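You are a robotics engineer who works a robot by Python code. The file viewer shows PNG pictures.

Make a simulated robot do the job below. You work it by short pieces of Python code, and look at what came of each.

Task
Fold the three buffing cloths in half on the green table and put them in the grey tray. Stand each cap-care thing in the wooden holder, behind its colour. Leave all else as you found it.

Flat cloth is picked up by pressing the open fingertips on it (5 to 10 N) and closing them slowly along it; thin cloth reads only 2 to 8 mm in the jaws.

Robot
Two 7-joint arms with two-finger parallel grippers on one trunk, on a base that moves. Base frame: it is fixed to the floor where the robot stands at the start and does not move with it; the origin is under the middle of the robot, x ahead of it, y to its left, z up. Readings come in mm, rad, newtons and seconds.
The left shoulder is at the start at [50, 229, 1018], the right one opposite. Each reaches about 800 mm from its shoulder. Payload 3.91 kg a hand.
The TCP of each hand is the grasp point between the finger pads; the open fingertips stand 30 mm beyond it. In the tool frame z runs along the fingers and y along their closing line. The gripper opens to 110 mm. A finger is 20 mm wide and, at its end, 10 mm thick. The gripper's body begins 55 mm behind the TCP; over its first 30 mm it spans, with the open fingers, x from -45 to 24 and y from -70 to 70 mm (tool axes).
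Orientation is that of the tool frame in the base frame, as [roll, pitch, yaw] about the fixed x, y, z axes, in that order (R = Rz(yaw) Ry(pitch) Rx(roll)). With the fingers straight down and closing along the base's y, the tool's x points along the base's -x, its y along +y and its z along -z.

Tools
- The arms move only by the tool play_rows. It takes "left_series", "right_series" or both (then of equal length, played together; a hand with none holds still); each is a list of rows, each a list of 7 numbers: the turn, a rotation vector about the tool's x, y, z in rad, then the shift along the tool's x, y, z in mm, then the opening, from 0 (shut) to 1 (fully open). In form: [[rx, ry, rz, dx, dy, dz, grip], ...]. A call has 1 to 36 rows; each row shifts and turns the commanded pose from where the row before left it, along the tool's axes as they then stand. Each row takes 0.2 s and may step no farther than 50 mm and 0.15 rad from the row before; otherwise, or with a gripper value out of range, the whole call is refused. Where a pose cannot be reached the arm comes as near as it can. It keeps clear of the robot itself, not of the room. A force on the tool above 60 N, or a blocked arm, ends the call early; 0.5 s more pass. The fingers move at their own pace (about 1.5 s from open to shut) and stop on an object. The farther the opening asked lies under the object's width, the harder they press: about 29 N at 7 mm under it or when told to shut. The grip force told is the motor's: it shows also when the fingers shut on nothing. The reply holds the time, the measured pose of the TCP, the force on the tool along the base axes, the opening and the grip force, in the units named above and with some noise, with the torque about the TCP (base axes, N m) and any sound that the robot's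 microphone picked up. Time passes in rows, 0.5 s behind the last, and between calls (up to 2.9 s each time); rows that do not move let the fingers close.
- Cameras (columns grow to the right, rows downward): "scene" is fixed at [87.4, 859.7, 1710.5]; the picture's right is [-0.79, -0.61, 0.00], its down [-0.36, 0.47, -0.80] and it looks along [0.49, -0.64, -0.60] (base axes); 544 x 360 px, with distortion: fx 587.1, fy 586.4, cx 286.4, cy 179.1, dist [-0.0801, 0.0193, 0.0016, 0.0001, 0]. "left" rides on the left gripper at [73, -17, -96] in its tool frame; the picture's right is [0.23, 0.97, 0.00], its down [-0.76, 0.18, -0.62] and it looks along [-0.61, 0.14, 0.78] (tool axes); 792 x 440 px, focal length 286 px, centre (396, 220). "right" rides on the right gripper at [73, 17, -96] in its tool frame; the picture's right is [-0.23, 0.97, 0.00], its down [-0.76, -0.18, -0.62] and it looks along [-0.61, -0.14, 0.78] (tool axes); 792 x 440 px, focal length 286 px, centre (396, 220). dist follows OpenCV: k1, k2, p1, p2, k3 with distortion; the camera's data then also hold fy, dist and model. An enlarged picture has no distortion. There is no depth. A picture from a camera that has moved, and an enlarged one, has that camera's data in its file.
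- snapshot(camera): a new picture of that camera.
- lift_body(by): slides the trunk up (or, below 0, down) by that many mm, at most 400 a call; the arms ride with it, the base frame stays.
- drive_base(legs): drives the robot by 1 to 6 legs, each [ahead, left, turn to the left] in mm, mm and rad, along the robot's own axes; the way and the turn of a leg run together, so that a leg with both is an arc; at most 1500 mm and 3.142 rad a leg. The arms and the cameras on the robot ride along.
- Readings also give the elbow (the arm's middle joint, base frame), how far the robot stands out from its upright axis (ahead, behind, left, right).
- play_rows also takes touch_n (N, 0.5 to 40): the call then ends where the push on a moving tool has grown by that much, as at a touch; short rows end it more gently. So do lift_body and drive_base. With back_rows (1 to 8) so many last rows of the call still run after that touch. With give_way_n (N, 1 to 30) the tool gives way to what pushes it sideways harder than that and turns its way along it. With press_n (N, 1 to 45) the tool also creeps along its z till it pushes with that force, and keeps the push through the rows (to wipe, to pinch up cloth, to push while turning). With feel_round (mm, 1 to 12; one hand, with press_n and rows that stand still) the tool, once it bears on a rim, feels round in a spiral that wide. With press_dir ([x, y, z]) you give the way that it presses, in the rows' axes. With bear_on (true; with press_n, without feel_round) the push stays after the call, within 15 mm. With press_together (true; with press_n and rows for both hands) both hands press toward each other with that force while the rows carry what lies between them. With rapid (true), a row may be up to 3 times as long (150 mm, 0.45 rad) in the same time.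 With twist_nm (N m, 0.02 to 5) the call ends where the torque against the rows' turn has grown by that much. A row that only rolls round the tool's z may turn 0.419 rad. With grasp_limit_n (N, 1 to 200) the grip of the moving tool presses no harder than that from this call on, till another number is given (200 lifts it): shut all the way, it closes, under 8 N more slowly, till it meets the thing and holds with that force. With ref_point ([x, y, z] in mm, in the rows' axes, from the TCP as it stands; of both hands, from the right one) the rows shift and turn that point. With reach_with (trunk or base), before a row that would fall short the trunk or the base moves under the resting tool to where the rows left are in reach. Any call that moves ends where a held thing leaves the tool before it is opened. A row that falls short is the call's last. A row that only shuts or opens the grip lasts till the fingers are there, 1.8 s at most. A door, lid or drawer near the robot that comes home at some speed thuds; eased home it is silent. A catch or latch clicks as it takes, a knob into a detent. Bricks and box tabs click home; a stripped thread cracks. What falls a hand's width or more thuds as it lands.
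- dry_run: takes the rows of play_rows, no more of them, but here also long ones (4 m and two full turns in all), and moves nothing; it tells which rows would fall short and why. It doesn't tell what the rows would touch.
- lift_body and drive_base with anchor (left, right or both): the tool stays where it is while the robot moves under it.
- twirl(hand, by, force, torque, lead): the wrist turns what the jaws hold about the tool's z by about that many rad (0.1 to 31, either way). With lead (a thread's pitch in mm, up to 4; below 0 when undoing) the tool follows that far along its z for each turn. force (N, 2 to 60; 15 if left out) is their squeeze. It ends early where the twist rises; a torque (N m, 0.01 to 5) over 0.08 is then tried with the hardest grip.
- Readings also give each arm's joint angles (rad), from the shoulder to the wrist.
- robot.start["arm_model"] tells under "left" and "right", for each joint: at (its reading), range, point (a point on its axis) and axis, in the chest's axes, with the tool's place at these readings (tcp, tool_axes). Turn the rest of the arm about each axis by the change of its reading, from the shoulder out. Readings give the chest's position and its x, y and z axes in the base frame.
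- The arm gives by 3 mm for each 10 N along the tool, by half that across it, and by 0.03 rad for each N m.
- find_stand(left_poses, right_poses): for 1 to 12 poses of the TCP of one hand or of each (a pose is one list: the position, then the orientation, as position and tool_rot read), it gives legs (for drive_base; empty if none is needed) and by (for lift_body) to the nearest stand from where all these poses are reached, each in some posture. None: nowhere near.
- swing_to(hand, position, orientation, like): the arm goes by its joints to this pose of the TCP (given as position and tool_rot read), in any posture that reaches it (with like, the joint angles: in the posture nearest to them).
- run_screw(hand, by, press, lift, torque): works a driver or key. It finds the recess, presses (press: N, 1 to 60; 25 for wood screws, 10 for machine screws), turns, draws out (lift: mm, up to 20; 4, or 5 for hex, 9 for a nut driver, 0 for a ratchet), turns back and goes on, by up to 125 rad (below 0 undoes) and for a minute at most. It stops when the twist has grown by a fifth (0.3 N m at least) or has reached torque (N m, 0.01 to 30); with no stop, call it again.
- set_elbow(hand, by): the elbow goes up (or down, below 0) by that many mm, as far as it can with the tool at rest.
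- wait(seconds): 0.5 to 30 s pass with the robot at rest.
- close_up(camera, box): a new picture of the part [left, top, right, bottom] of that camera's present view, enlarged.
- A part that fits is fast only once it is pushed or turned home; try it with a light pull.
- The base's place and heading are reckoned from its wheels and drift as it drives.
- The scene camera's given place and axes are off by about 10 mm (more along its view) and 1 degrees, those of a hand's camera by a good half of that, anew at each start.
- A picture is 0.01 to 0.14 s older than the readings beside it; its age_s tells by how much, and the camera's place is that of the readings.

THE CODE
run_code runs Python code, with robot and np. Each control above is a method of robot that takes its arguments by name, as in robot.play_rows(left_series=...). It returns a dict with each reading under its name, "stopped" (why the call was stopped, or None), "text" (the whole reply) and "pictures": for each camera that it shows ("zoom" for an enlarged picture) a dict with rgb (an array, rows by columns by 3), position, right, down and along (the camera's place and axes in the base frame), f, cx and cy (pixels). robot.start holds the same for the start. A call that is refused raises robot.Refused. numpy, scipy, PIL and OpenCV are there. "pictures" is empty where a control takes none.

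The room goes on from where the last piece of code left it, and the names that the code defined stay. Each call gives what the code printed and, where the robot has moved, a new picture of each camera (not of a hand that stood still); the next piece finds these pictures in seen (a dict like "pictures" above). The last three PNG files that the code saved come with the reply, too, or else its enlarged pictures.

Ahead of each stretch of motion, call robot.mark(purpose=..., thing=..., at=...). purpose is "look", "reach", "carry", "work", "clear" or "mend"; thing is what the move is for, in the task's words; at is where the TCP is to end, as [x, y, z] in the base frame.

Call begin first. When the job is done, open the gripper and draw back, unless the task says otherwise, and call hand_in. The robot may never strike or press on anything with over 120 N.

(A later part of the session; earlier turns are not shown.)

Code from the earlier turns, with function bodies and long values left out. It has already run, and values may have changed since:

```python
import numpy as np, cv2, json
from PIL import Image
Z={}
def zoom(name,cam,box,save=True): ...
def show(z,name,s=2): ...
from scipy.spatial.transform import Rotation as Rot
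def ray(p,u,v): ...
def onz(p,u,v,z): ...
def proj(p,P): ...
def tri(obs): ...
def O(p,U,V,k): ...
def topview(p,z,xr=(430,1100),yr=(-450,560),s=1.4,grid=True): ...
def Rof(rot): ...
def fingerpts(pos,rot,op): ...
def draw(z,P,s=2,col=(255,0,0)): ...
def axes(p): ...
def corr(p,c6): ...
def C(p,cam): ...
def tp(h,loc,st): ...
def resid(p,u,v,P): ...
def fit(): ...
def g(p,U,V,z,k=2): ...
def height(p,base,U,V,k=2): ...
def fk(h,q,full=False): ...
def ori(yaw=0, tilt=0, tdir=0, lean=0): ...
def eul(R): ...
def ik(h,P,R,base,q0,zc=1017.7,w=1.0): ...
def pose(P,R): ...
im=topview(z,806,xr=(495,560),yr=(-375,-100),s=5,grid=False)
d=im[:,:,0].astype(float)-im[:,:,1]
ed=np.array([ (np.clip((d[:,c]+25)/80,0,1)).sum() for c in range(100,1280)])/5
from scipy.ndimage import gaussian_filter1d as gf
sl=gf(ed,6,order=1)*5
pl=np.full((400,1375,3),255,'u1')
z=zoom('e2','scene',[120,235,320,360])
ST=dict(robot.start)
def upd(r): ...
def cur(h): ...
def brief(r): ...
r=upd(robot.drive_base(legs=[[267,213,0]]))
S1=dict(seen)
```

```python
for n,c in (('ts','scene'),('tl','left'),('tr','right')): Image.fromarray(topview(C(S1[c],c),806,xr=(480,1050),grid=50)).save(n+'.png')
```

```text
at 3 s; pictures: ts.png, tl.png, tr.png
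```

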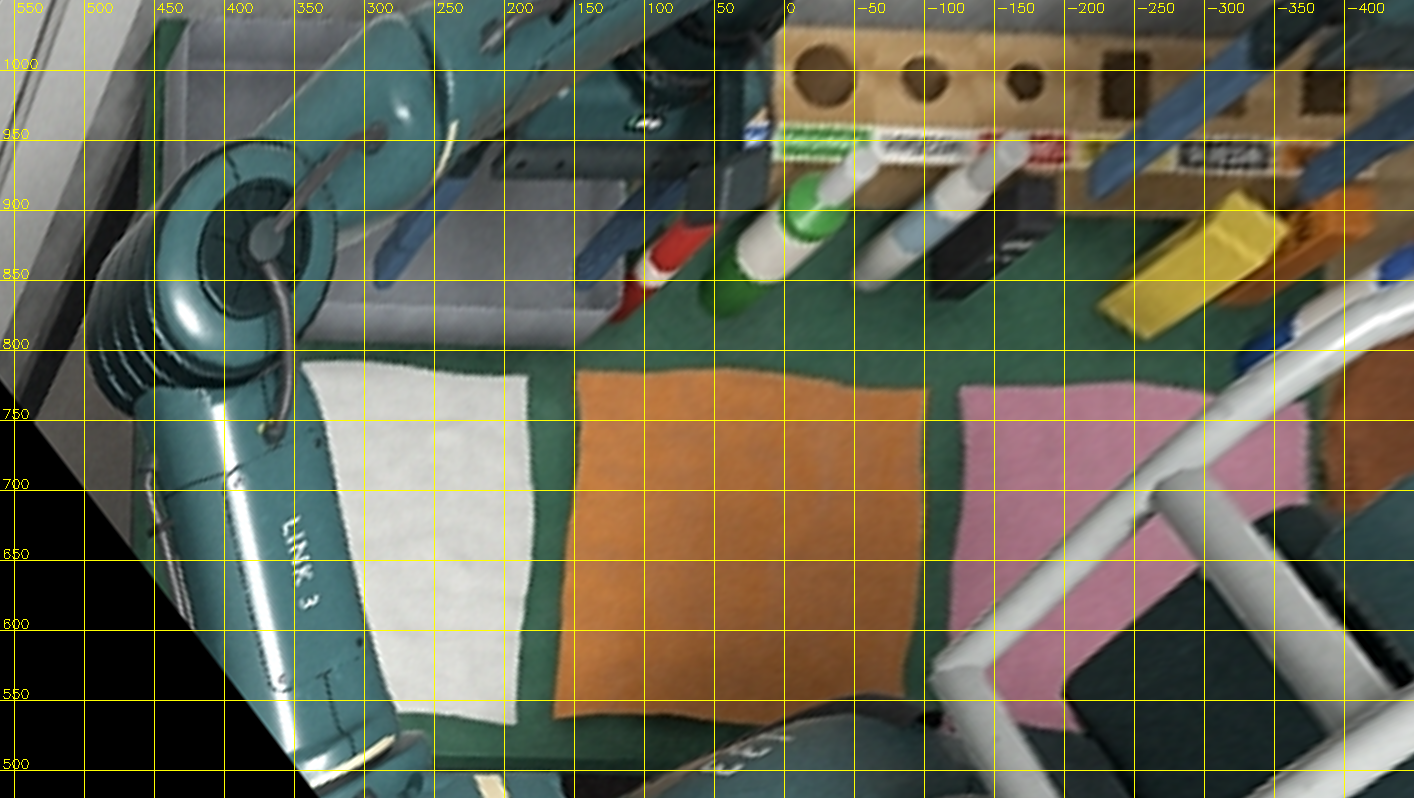

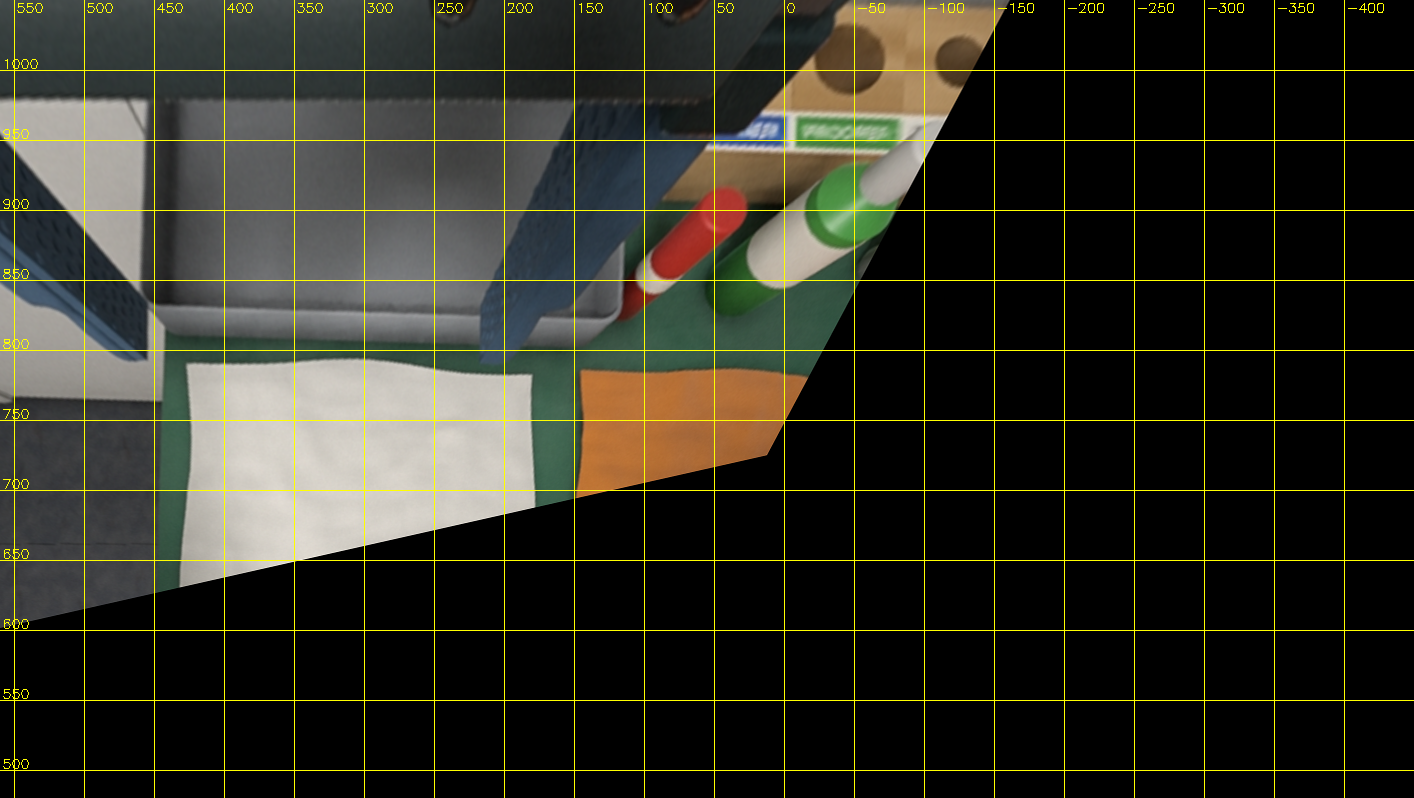

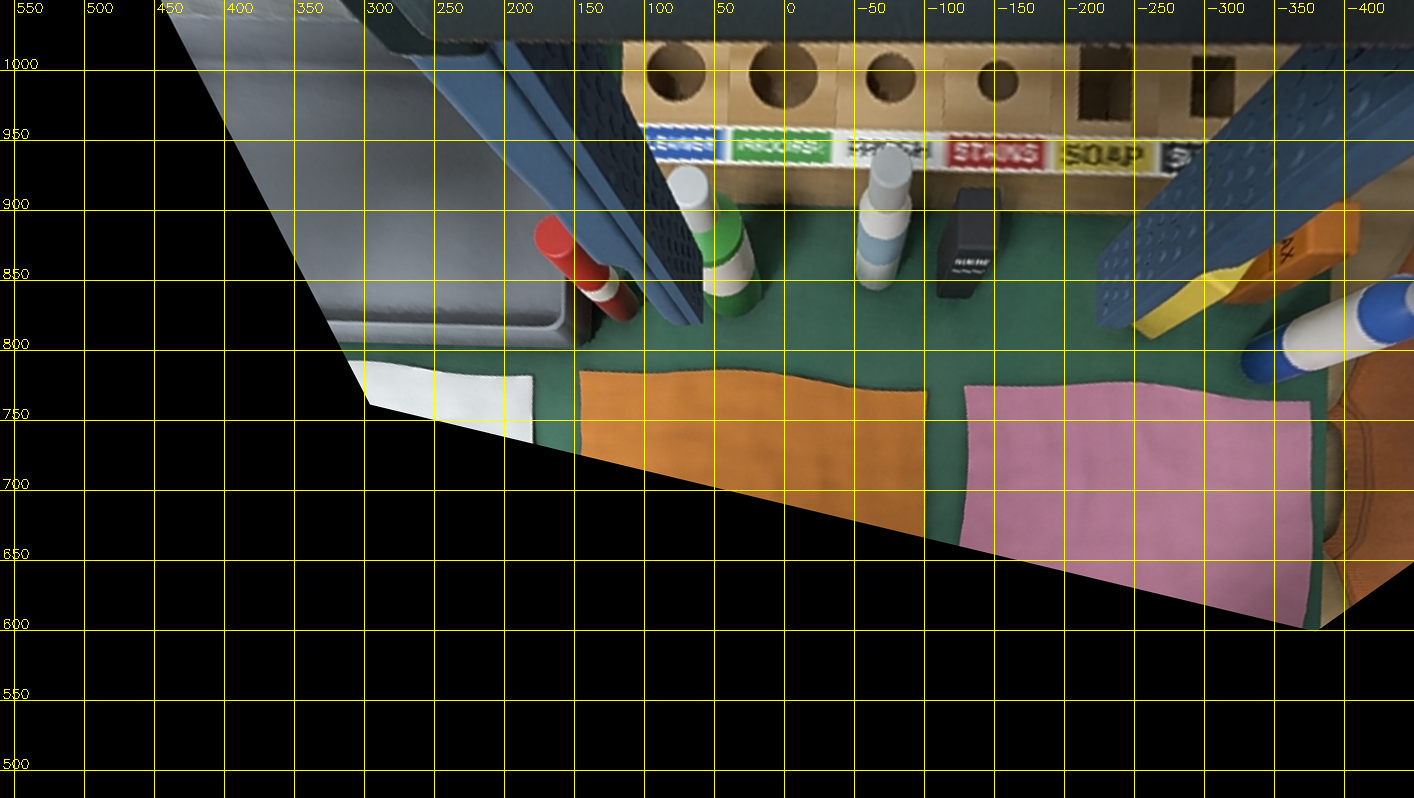

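```python
from scipy.interpolate import PchipInterpolator as PC
GR={'left':110.,'right':110.}
def rows_from(h,poses,start=None):
    P,R=start if start is not None else cur(h); out=[]
    for P2,R2,gm in poses:
        out.append([float(v) for v in np.r_[Rot.from_matrix(R.T@R2).as_rotvec(),R.T@(np.array(P2)-P),np.clip(gm/110,0,1)]]); P,R=np.array(P2,float),R2
    return out
def curve(h,keys,n,ts=None,ease=True,start=None):
    # keys: (P,R,opening mm); a flowing path through them in n rows
    P0,R0=start if start is not None else cur(h); K=[(P0,R0,GR[h])]+[(np.array(P,float),R,g_) for P,R,g_ in keys]
    if ts is None:
        d=[max(np.linalg.norm(K[i+1][0]-K[i][0]),300*Rot.from_matrix(K[i][1].T@K[i+1][1]).magnitude(),1) for i in range(len(K)-1)]; ts=np.cumsum(d)/np.sum(d)
    T=np.r_[0,ts]; u=np.arange(1,n+1)/n
    if ease:
        v=np.minimum(1,np.minimum(np.arange(n)+1,n-np.arange(n))/2.5); u=np.cumsum(v)/v.sum()
    Pp=PC(T,np.array([k[0] for k in K]))(u); Gp=np.interp(u,T,[k[2] for k in K])
    from scipy.spatial.transform import Slerp
    Rp=Slerp(T,Rot.from_matrix(np.array([k[1] for k in K])))(np.clip(u,0,T[-1])).as_matrix()
    return list(zip(Pp,Rp,Gp))
def plan(kd,n=None,ts=None,vmax=40,wmax=0.13,ease=True):
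    for m in([n] if n else range(2,37)):
        rw={h:rows_from(h,curve(h,k,m,ts,ease)) for h,k in kd.items()}
        a=np.abs(np.vstack(list(rw.values())))
        if n or (np.linalg.norm(a[:,3:6],axis=1).max()<=vmax and np.linalg.norm(a[:,:3],axis=1).max()<=wmax): break
    return {h+'_series':v for h,v in rw.items()}
def dry(pl): 
    r=robot.dry_run(**pl); print(len(next(iter(pl.values()))),'rows;',r['text']); return r
def play(pl,quiet=False,**kw):
    r=upd(robot.play_rows(**pl,**kw))
    for k,v in pl.items(): GR[k[:-7]]=v[-1][6]*110
    if not quiet:
        brief(r)
        for ln in r['text'].split('\n'):
            if not any(ln.startswith(a) for a in('left_','right_','trunk t','stands','chest a','time_s')): print(ln)
    return r
RC=ori(-92)
pl=plan({'left':[([566,405,858],RC,34)],'right':[([559,216,858],RC,34)]}); dry(pl)
```

```text
14 rows; every row is in reach
at 3 s; pictures: scene
```

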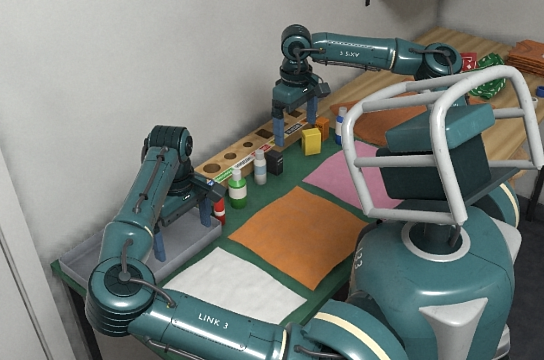

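```python
robot.mark(purpose='reach',thing='white buffing cloth',at=[566,405,836])
r=play(pl)
```

```text
stopped: None
left [565.8, 405.3, 858.4] [3.138, 0.004, 1.538] F [-0.1, -0.1, -0.2] op 33.4 gf 0.0 q [1.716, 1.047, -1.593, 2.417, 1.693, -1.58, -0.23]
right [559.3, 216.0, 857.8] [-3.14, -0.003, 1.531] F [0.0, 0.1, 0.1] op 33.6 gf 0.0 q [2.347, 0.07, -2.112, 2.087, -0.956, 0.888, 0.037]
left joints allow a turn about the tool's z of: [2.793, -3.142]
right joints allow a turn about the tool's z of: [2.269, -3.142]
robot x, y, heading: [264.0, 211.6, -0.004]
chest position: [264.6, 209.3, 1017.3]
at 6 s; pictures: scene, right, left
```

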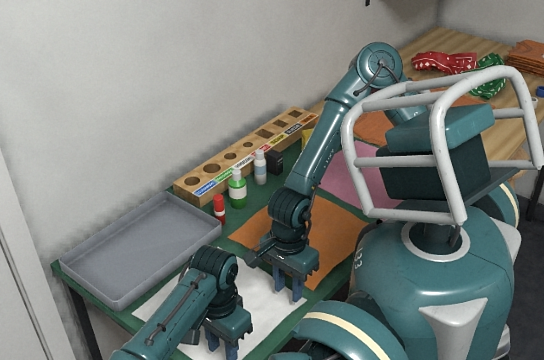

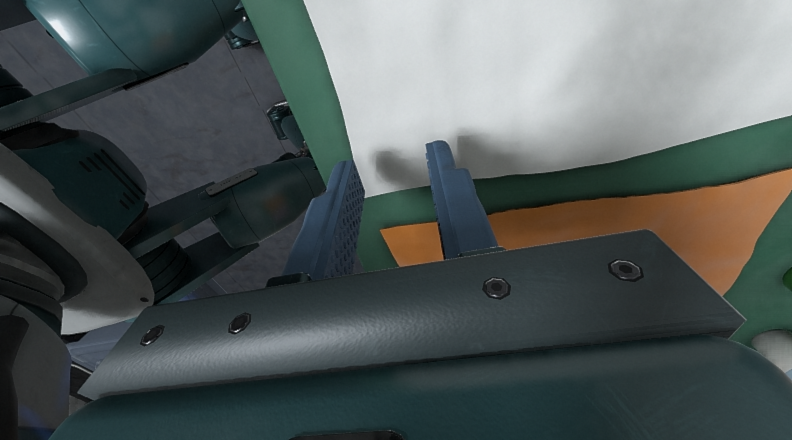

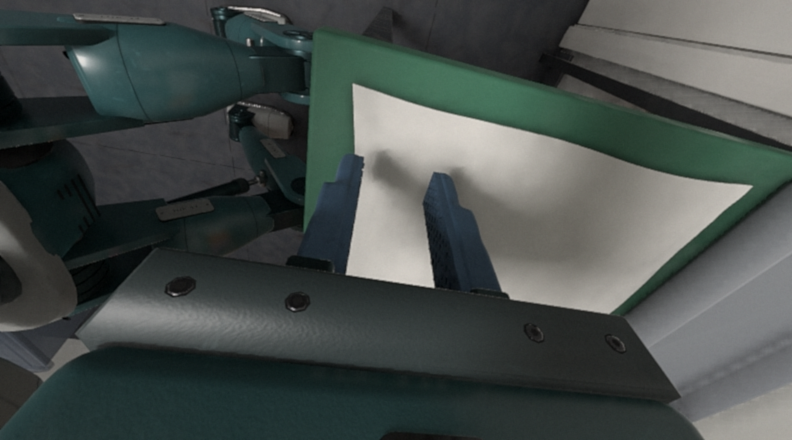

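```python
def tv(cams,z,xr,yr,s=3,grid=25,name='tv',marks=True,src=None):
    ims=[]
    for c in cams:
        im=topview(C((src or seen)[c],c),z,xr=xr,yr=yr,s=s,grid=grid)
        if marks:
            for h in('left','right'):
                P,R=cur(h);op=ST[h+'_opening']
                for sg in(-1,1):
                    q=np.array([P+R@np.array([a,sg*(op/2+b),30]) for a,b in((10,0),(-10,0),(-10,10),(10,10))])
                    cv2.polylines(im,[np.c_[(yr[1]-q[:,1])*s,(xr[1]-q[:,0])*s].astype('i4')],True,(255,0,0),1)
        ims.append(im)
    Image.fromarray(np.hstack(ims) if ims[0].shape[0]>=0.75*ims[0].shape[1] else np.vstack(ims)).save(name+'.png')
tv(['left','right'],806,(490,810),(130,460),s=2.4)
print(onz(C(seen['left'],'left'),353.5,84,806),onz(C(seen['left'],'left'),752,186,806),onz(C(seen['right'],'right'),364,197,806),onz(C(seen['right'],'right'),380,229,806))
```

```text
[536.1 442.  806. ] [780.3 431.3 806. ] [532.8 189.8 806. ] [534.5 162.2 806. ]
at 6 s; pictures: tv.png
```

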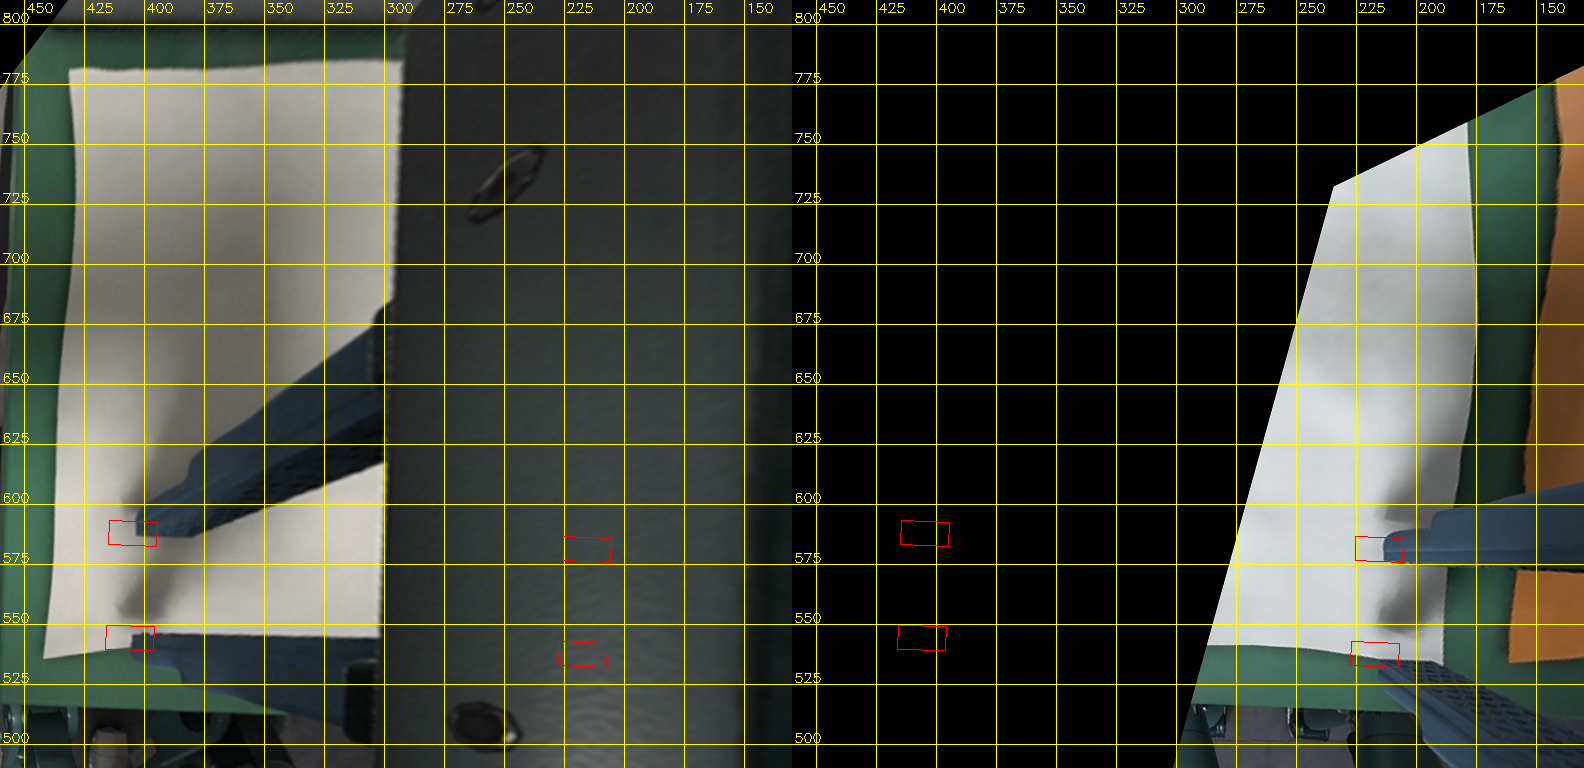

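```python
def line(h,P,n,R=None,g_=None,start=None):
    P0,R0=start or cur(h); R=R0 if R is None else R; g1=GR[h] if g_ is None else g_
    return curve(h,[(P,R,g1)],n,ease=False,start=start)
pl={}
for h,xy in(('left',(563,413)),('right',(556,214))):
    a=line(h,[*xy,842],3,RC,34); b=line(h,[*xy,826],6,RC,34,start=(a[-1][0],RC))
    pl[h+'_series']=rows_from(h,a+b)
r=play(pl,touch_n=3)
```

```text
stopped: stopped in row 8 (left hand): the force on the tool changed by as much as was asked; the commanded pose now lies on the row's line, as far along as the tool got
left [563.4, 412.6, 833.2] [-3.14, -0.002, 1.539] F [0.1, -0.2, 0.7] op 33.4 gf 0.1 q [1.681, 1.077, -1.667, 2.431, 1.607, -1.534, -0.246]
right [555.6, 214.5, 833.1] [3.136, 0.003, 1.539] F [0.3, 0.0, 1.4] op 33.6 gf 0.1 q [2.32, 0.023, -2.157, 2.107, -1.019, 0.82, 0.084]
left joints allow a turn about the tool's z of: [2.618, -3.142]
right joints allow a turn about the tool's z of: [2.443, -3.316]
robot x, y, heading: [264.0, 211.7, -0.004]
chest position: [264.6, 209.3, 1017.8]
stopped in row 8 (left hand): the force on the tool changed by as much as was asked; the commanded pose now lies on the row's line, as far along as the tool got
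at 8 s; pictures: scene, right, left
```

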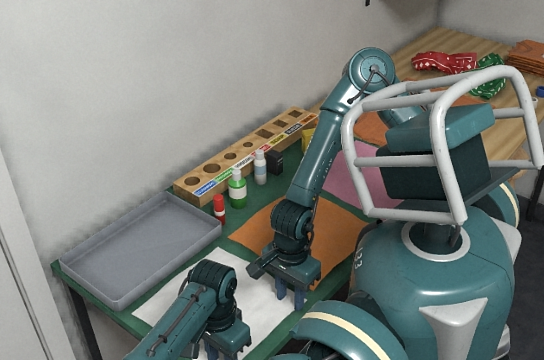

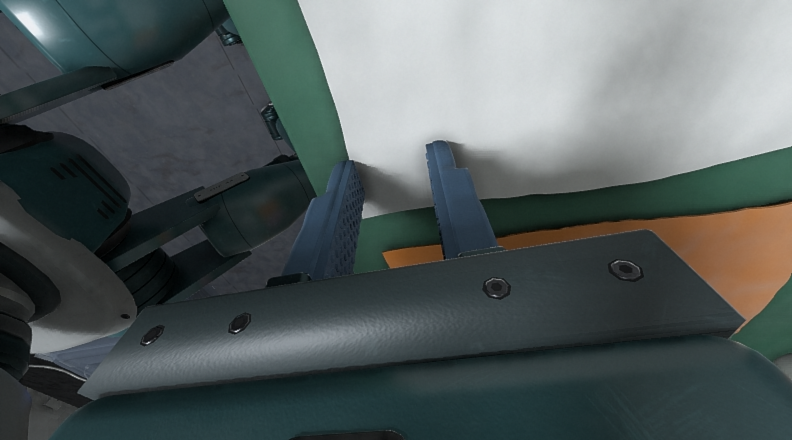

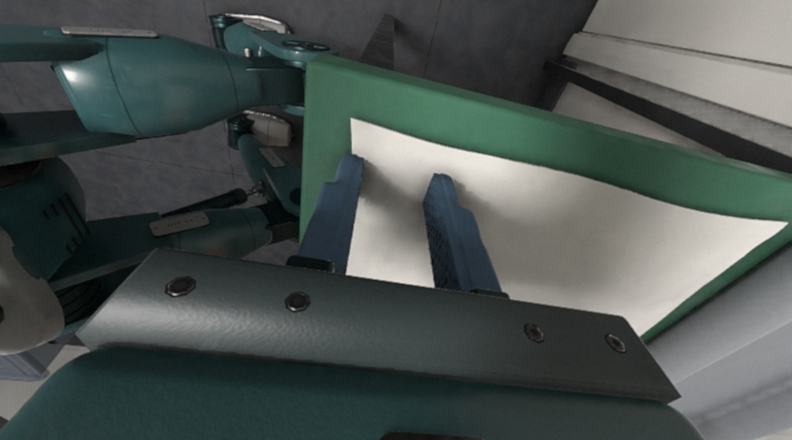

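```python
robot.mark(purpose='work',thing='white buffing cloth',at=[563,413,832])
def pinch_rows(w,n=7,dy=0):
    return [[0,0,0,0,0,0,w/110]]*3+[[0,0,0,0,dy/n,0,w/110*(1-(i+1)/n)] for i in range(n)]+[[0,0,0,0,0,0,0]]*2
r=play({'left_series':pinch_rows(34),'right_series':pinch_rows(34)},press_n=7)
def hz(name='hz',box={'left':[270,90,540,240],'right':[270,90,540,240]},cams=('left','right')):
    ims=[zoom('t'+h,h,box[h])['rgb'] for h in cams]; Image.fromarray(np.hstack(ims)).save(name+'.png')
hz()
```

```text
stopped: None
left [562.2, 412.7, 832.8] [-3.14, 0.0, 1.532] F [-1.7, -1.0, 7.3] op 0.0 gf 22.8 q [1.676, 1.079, -1.663, 2.435, 1.604, -1.534, -0.255]
right [555.1, 214.2, 832.8] [3.136, 0.002, 1.541] F [-0.1, -0.5, 7.4] op 1.6 gf 1.6 q [2.318, 0.024, -2.159, 2.108, -1.025, 0.817, 0.086]
left joints allow a turn about the tool's z of: [2.618, -3.142]
right joints allow a turn about the tool's z of: [2.443, -3.316]
robot x, y, heading: [264.0, 211.7, -0.004]
chest position: [264.0, 209.1, 1017.9]
at 16 s; pictures: scene, right, left, hz.png
```

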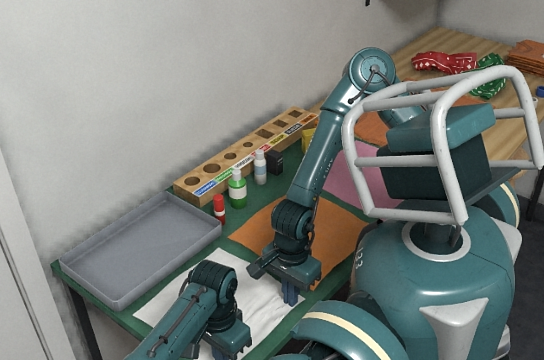

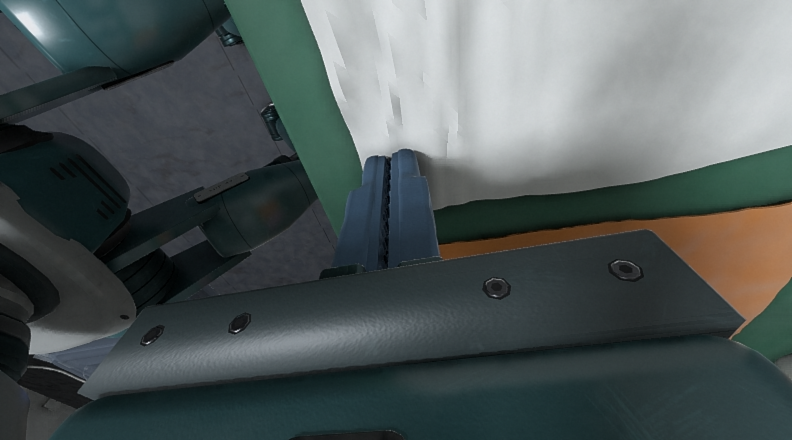

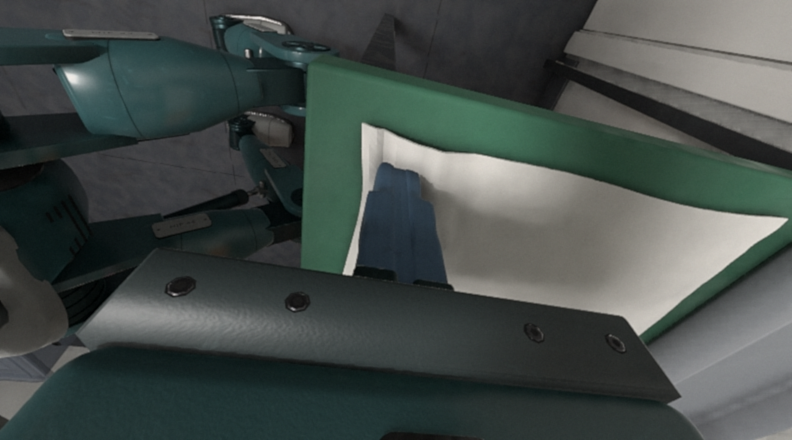

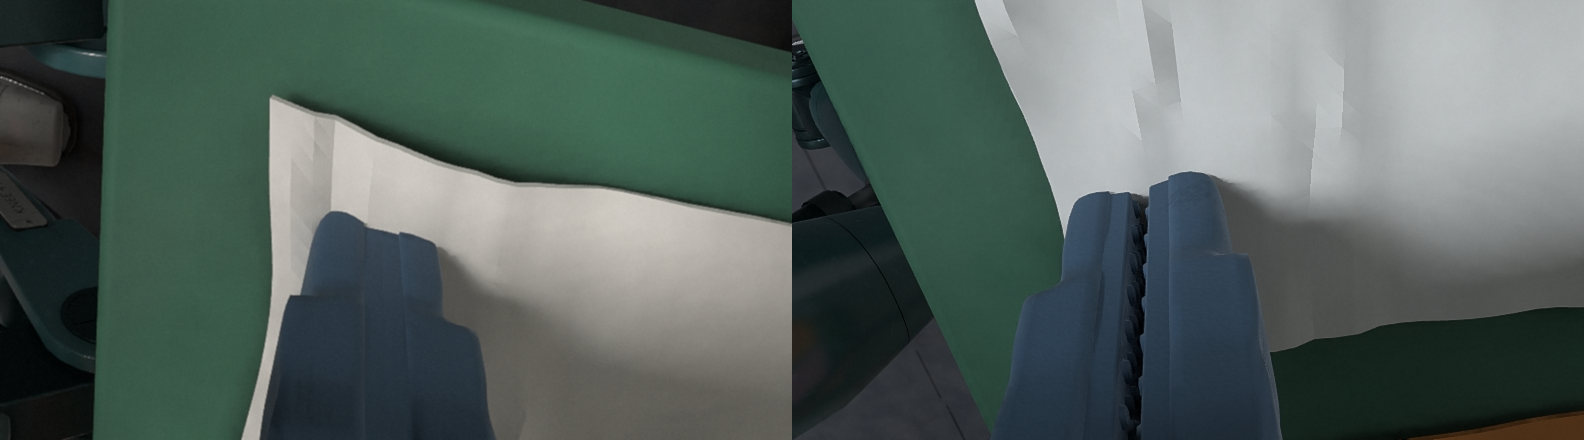

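```python
hz('hz',{'left':[340,115,470,190],'right':[330,110,460,185]})
z=zoom('t','scene',[180,265,320,360]); show(z,'t')
tv(['left','right'],803,(490,810),(130,460),s=2.4)
```

```text
at 16 s; pictures: hz.png, t.png, tv.png
```

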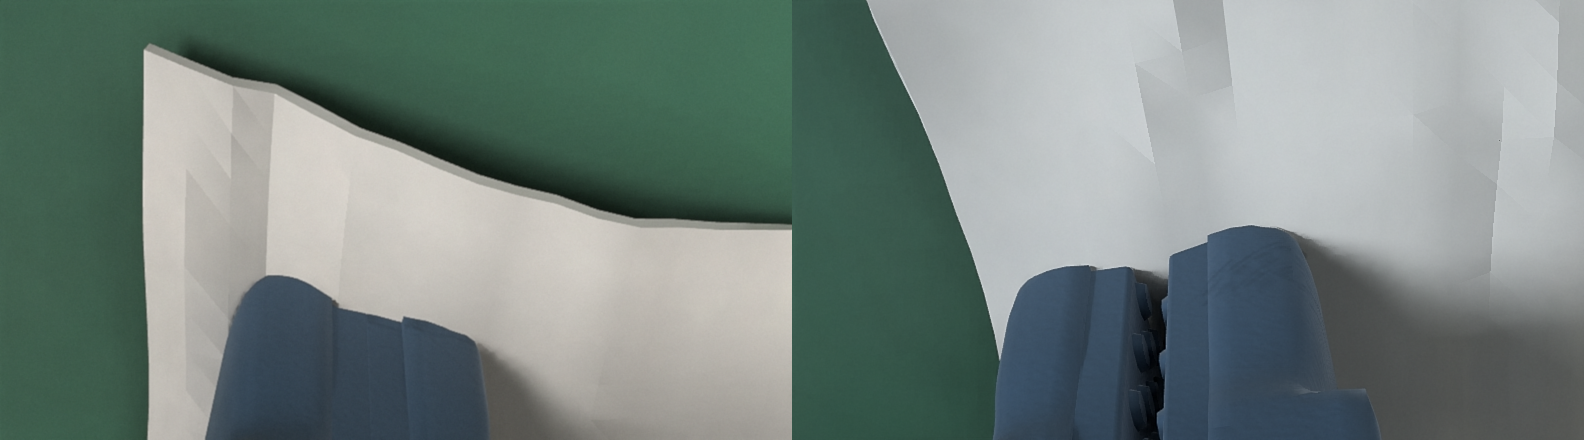

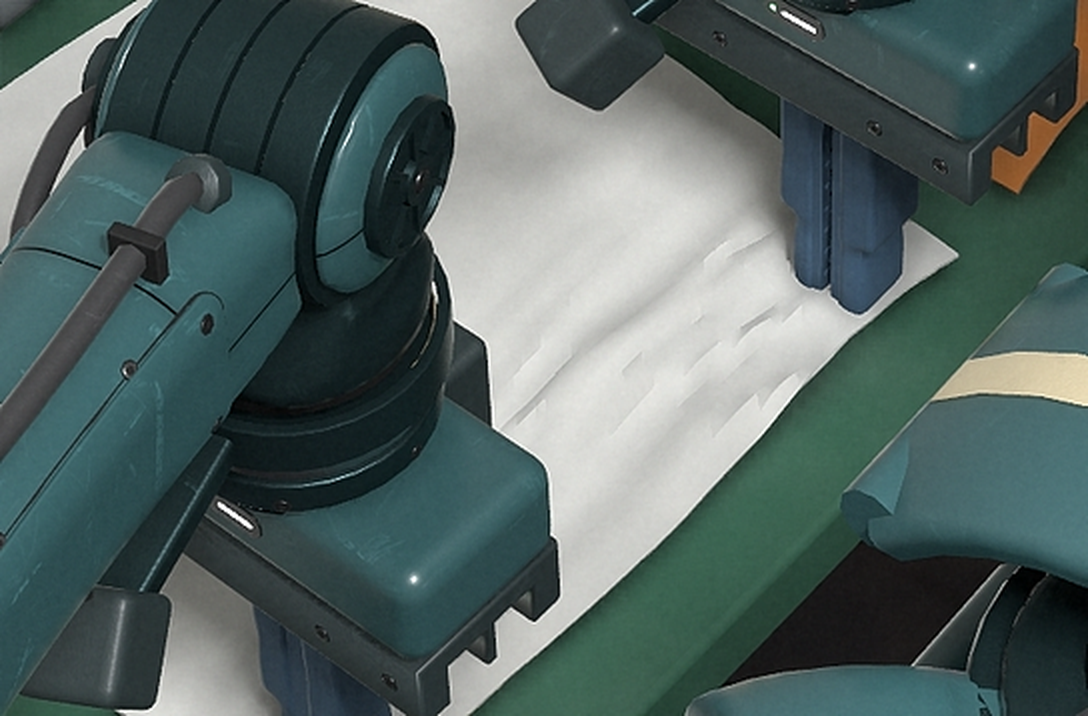

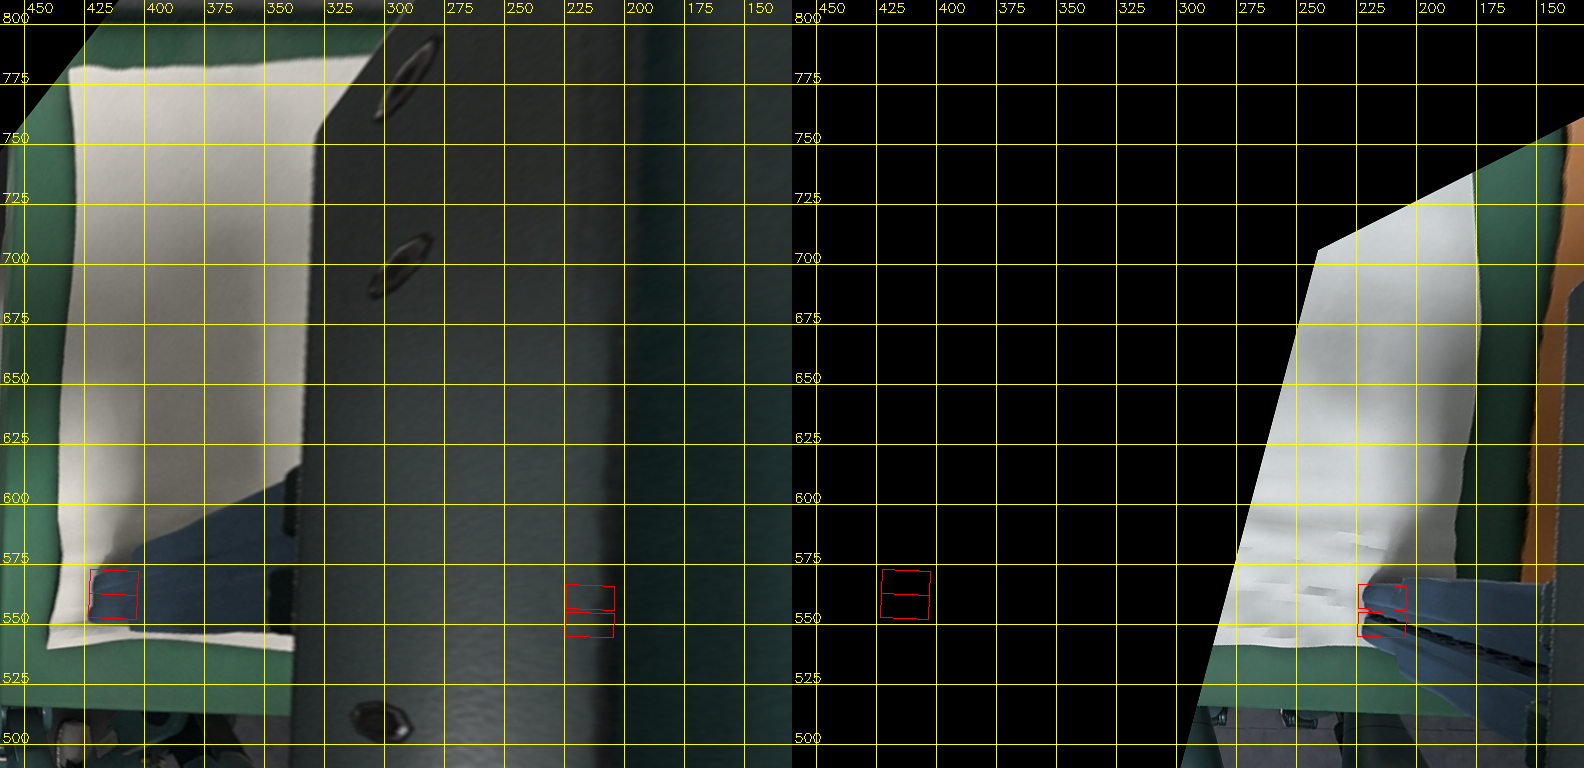

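```python
pl=plan({h:[(cur(h)[0]+[4,0,22],RC,0)] for h in('left','right')},n=4)
r=play(pl); hz()
```

```text
stopped: None
left [567.0, 412.7, 852.1] [-3.141, -0.002, 1.541] F [0.0, -0.2, -0.4] op 0.0 gf 23.0 q [1.714, 1.072, -1.621, 2.416, 1.672, -1.573, -0.255]
right [560.2, 213.9, 852.9] [-3.133, 0.0, 1.534] F [0.0, 0.0, 0.0] op 0.9 gf 0.0 q [2.33, 0.072, -2.121, 2.087, -0.972, 0.887, 0.037]
left joints allow a turn about the tool's z of: [2.618, -3.142]
right joints allow a turn about the tool's z of: [2.443, -3.142]
robot x, y, heading: [264.0, 211.7, -0.004]
chest position: [264.6, 209.4, 1017.9]
at 17 s; pictures: scene, right, left, hz.png
```

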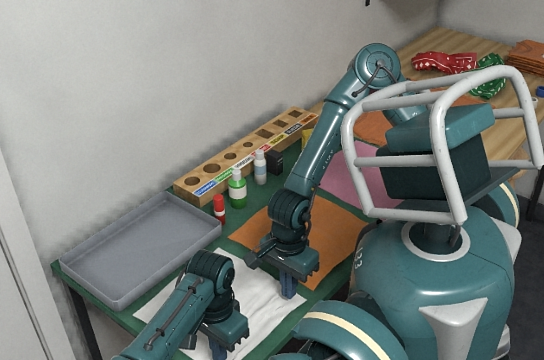

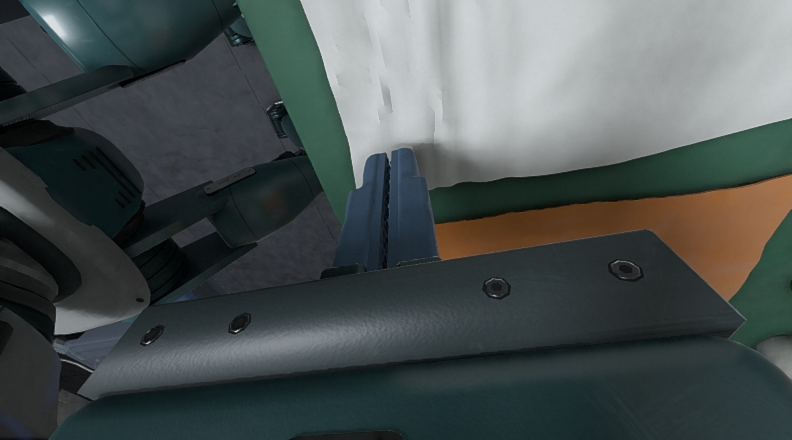

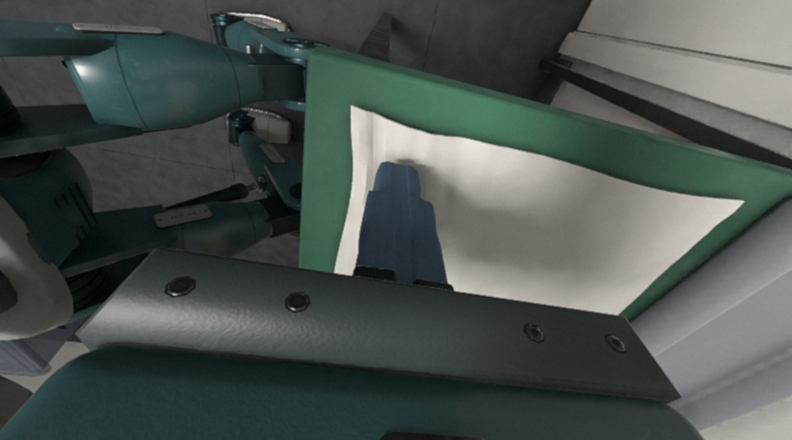

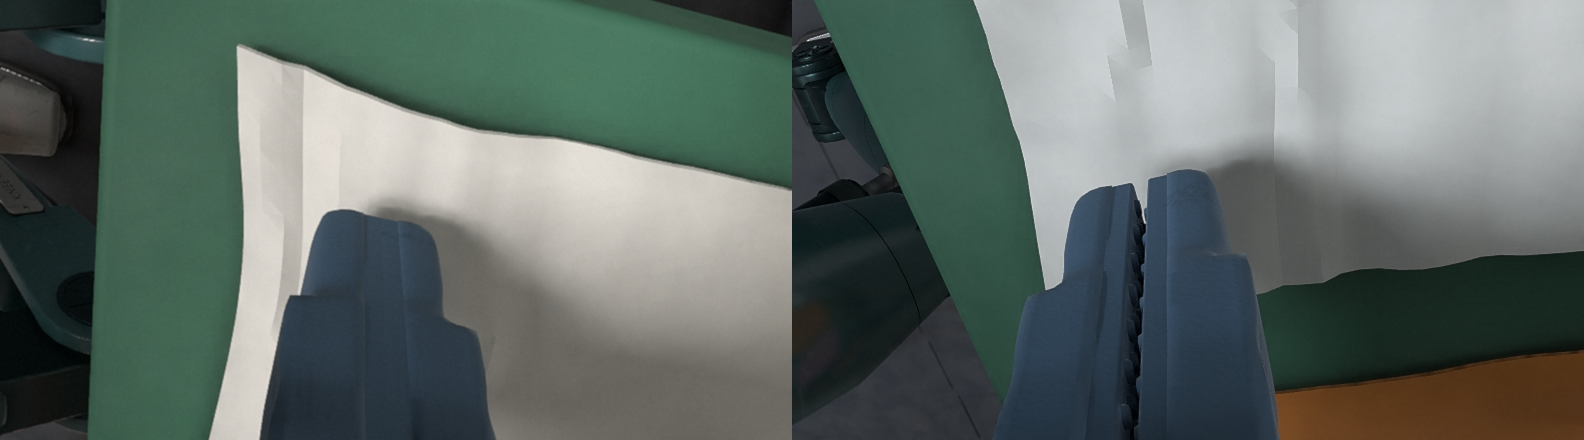

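```python
robot.mark(purpose='mend',thing='white buffing cloth',at=[587,410,833])
pl=plan({'left':[([585,411,846],RC,80),([587,411,834.5],RC,80)],'right':[([583,215,846],RC,80),([585,215,834.5],RC,80)]},n=8,ts=[.6,1])
r=play(pl)
def pinch_rows(w,step=7,dy=0,pre=2):
    gs=list(np.arange(w-step,9,-step))+[0]; prev=w; out=[[0,0,0,0,0,0,w/110]]*pre
    for g_ in gs: out.append([0,0,0,0,float(dy*(prev-g_)/w),0,float(g_/110)]); prev=g_
    return out+[[0,0,0,0,0,0,0]]*2
hz()
```

```text
stopped: None
left [587.2, 411.2, 834.6] [-3.14, -0.002, 1.536] F [0.0, -0.2, 0.0] op 80.3 gf 0.1 q [1.665, 1.04, -1.646, 2.346, 1.611, -1.545, -0.302]
right [584.6, 215.0, 834.3] [3.136, -0.004, 1.534] F [-0.1, 0.0, 0.2] op 79.6 gf 0.1 q [2.271, 0.054, -2.171, 2.025, -1.023, 0.867, 0.007]
left joints allow a turn about the tool's z of: [2.618, -3.316]
right joints allow a turn about the tool's z of: [2.618, -3.142]
robot x, y, heading: [264.0, 211.7, -0.004]
chest position: [264.7, 209.3, 1017.8]
at 19 s; pictures: scene, right, left, hz.png
```

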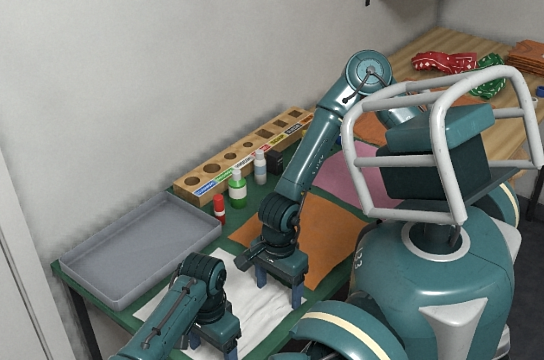

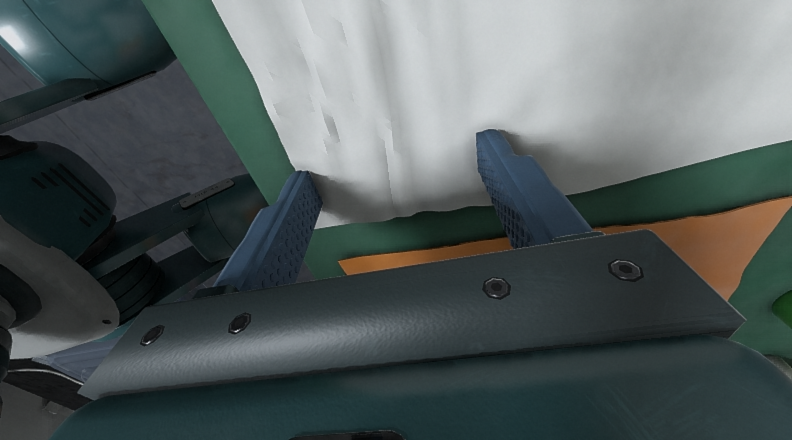

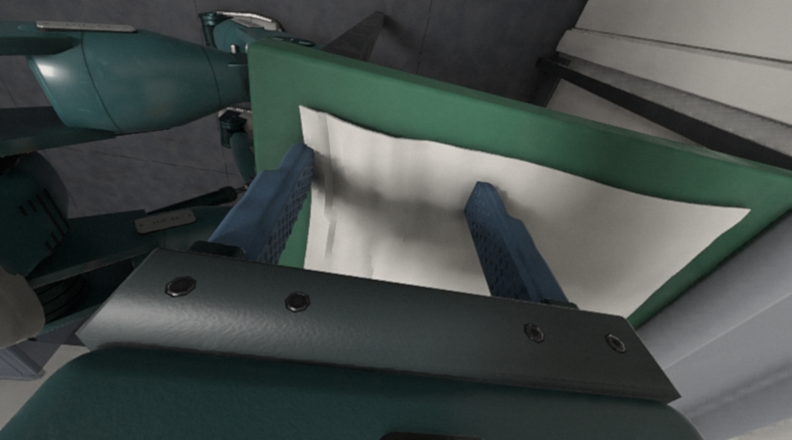

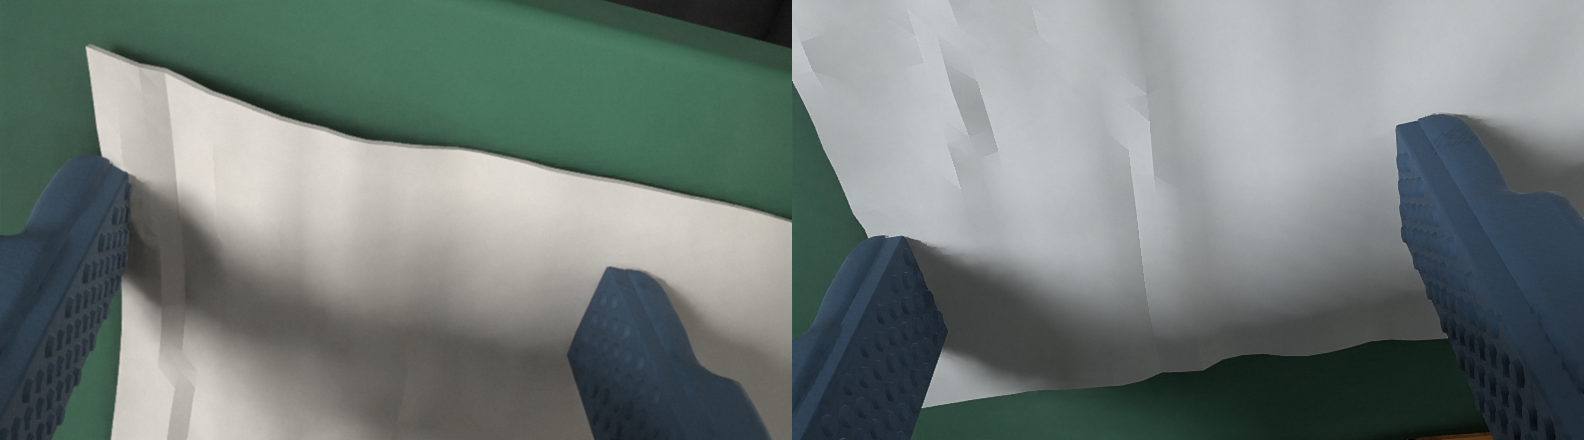

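```python
robot.mark(purpose='work',thing='white buffing cloth',at=[587,411,833])
r=play({'left_series':pinch_rows(80,6),'right_series':pinch_rows(80,6)},press_n=7)
hz()
```

```text
stopped: stopped in row 9 (left hand): the held thing left the tool; the commanded pose is now the measured one
left [586.7, 410.5, 833.2] [-3.14, -0.003, 1.532] F [0.2, 0.1, 0.2] op 35.4 gf 0.0 q [1.658, 1.038, -1.644, 2.347, 1.604, -1.545, -0.298]
right [584.3, 215.5, 833.3] [3.138, 0.002, 1.538] F [-0.5, -0.1, 0.6] op 36.1 gf 0.1 q [2.267, 0.051, -2.168, 2.019, -1.023, 0.874, 0.005]
left joints allow a turn about the tool's z of: [2.618, -3.316]
right joints allow a turn about the tool's z of: [2.793, -3.142]
robot x, y, heading: [264.1, 211.7, -0.004]
chest position: [264.5, 209.2, 1017.5]
stopped in row 9 (left hand): the held thing left the tool; the commanded pose is now the measured one
at 23 s; pictures: scene, right, left, hz.png
```

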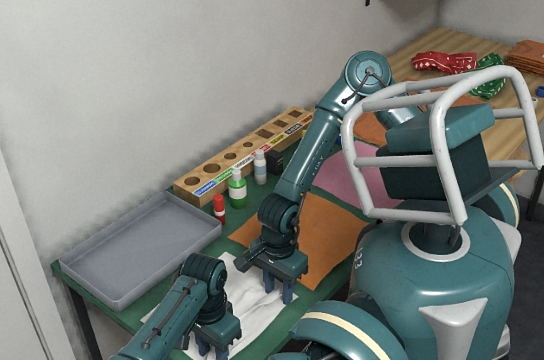

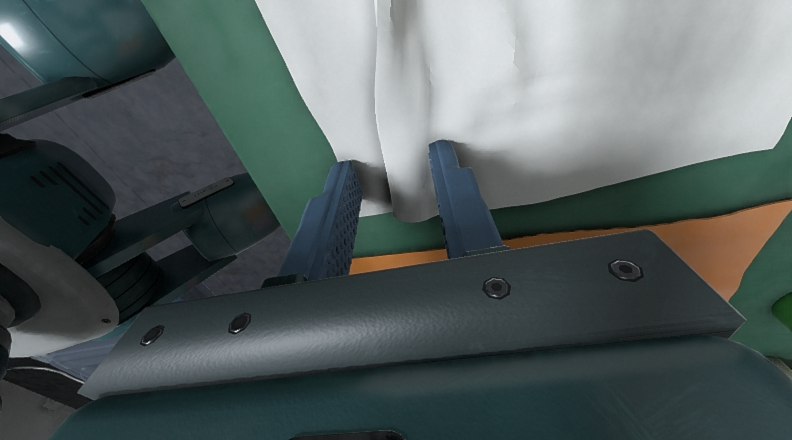

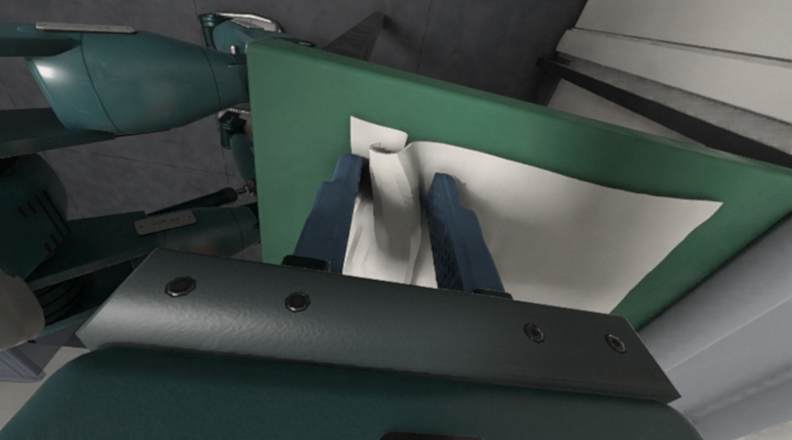

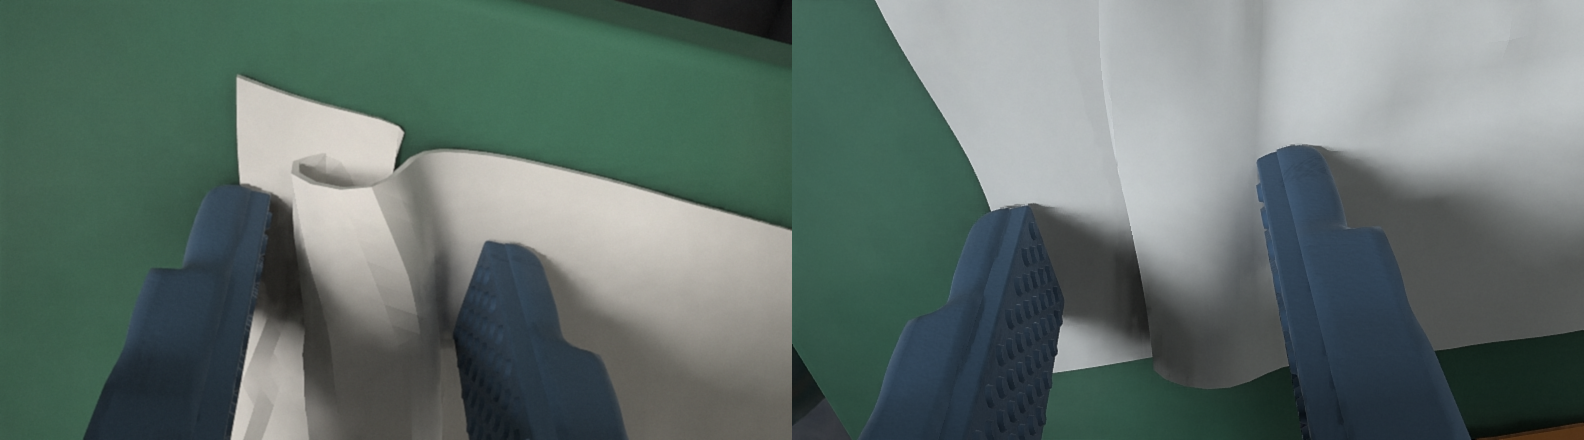

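```python
r=play({'left_series':pinch_rows(35,7,pre=1),'right_series':pinch_rows(35,7,pre=1)},press_n=6)
hz()
```

```text
stopped: None
left [587.2, 410.5, 832.8] [3.138, -0.002, 1.529] F [-0.1, 0.5, 7.3] op 4.6 gf 3.7 q [1.651, 1.04, -1.639, 2.347, 1.597, -1.543, -0.304]
right [583.9, 216.5, 835.7] [3.134, -0.005, 1.536] F [-0.3, 2.4, 5.6] op 7.4 gf 7.9 q [2.271, 0.054, -2.164, 2.023, -1.026, 0.871, 0.009]
left joints allow a turn about the tool's z of: [2.618, -3.316]
right joints allow a turn about the tool's z of: [2.793, -3.142]
robot x, y, heading: [264.0, 211.7, -0.004]
chest position: [264.0, 209.3, 1018.1]
at 30 s; pictures: scene, right, left, hz.png
```

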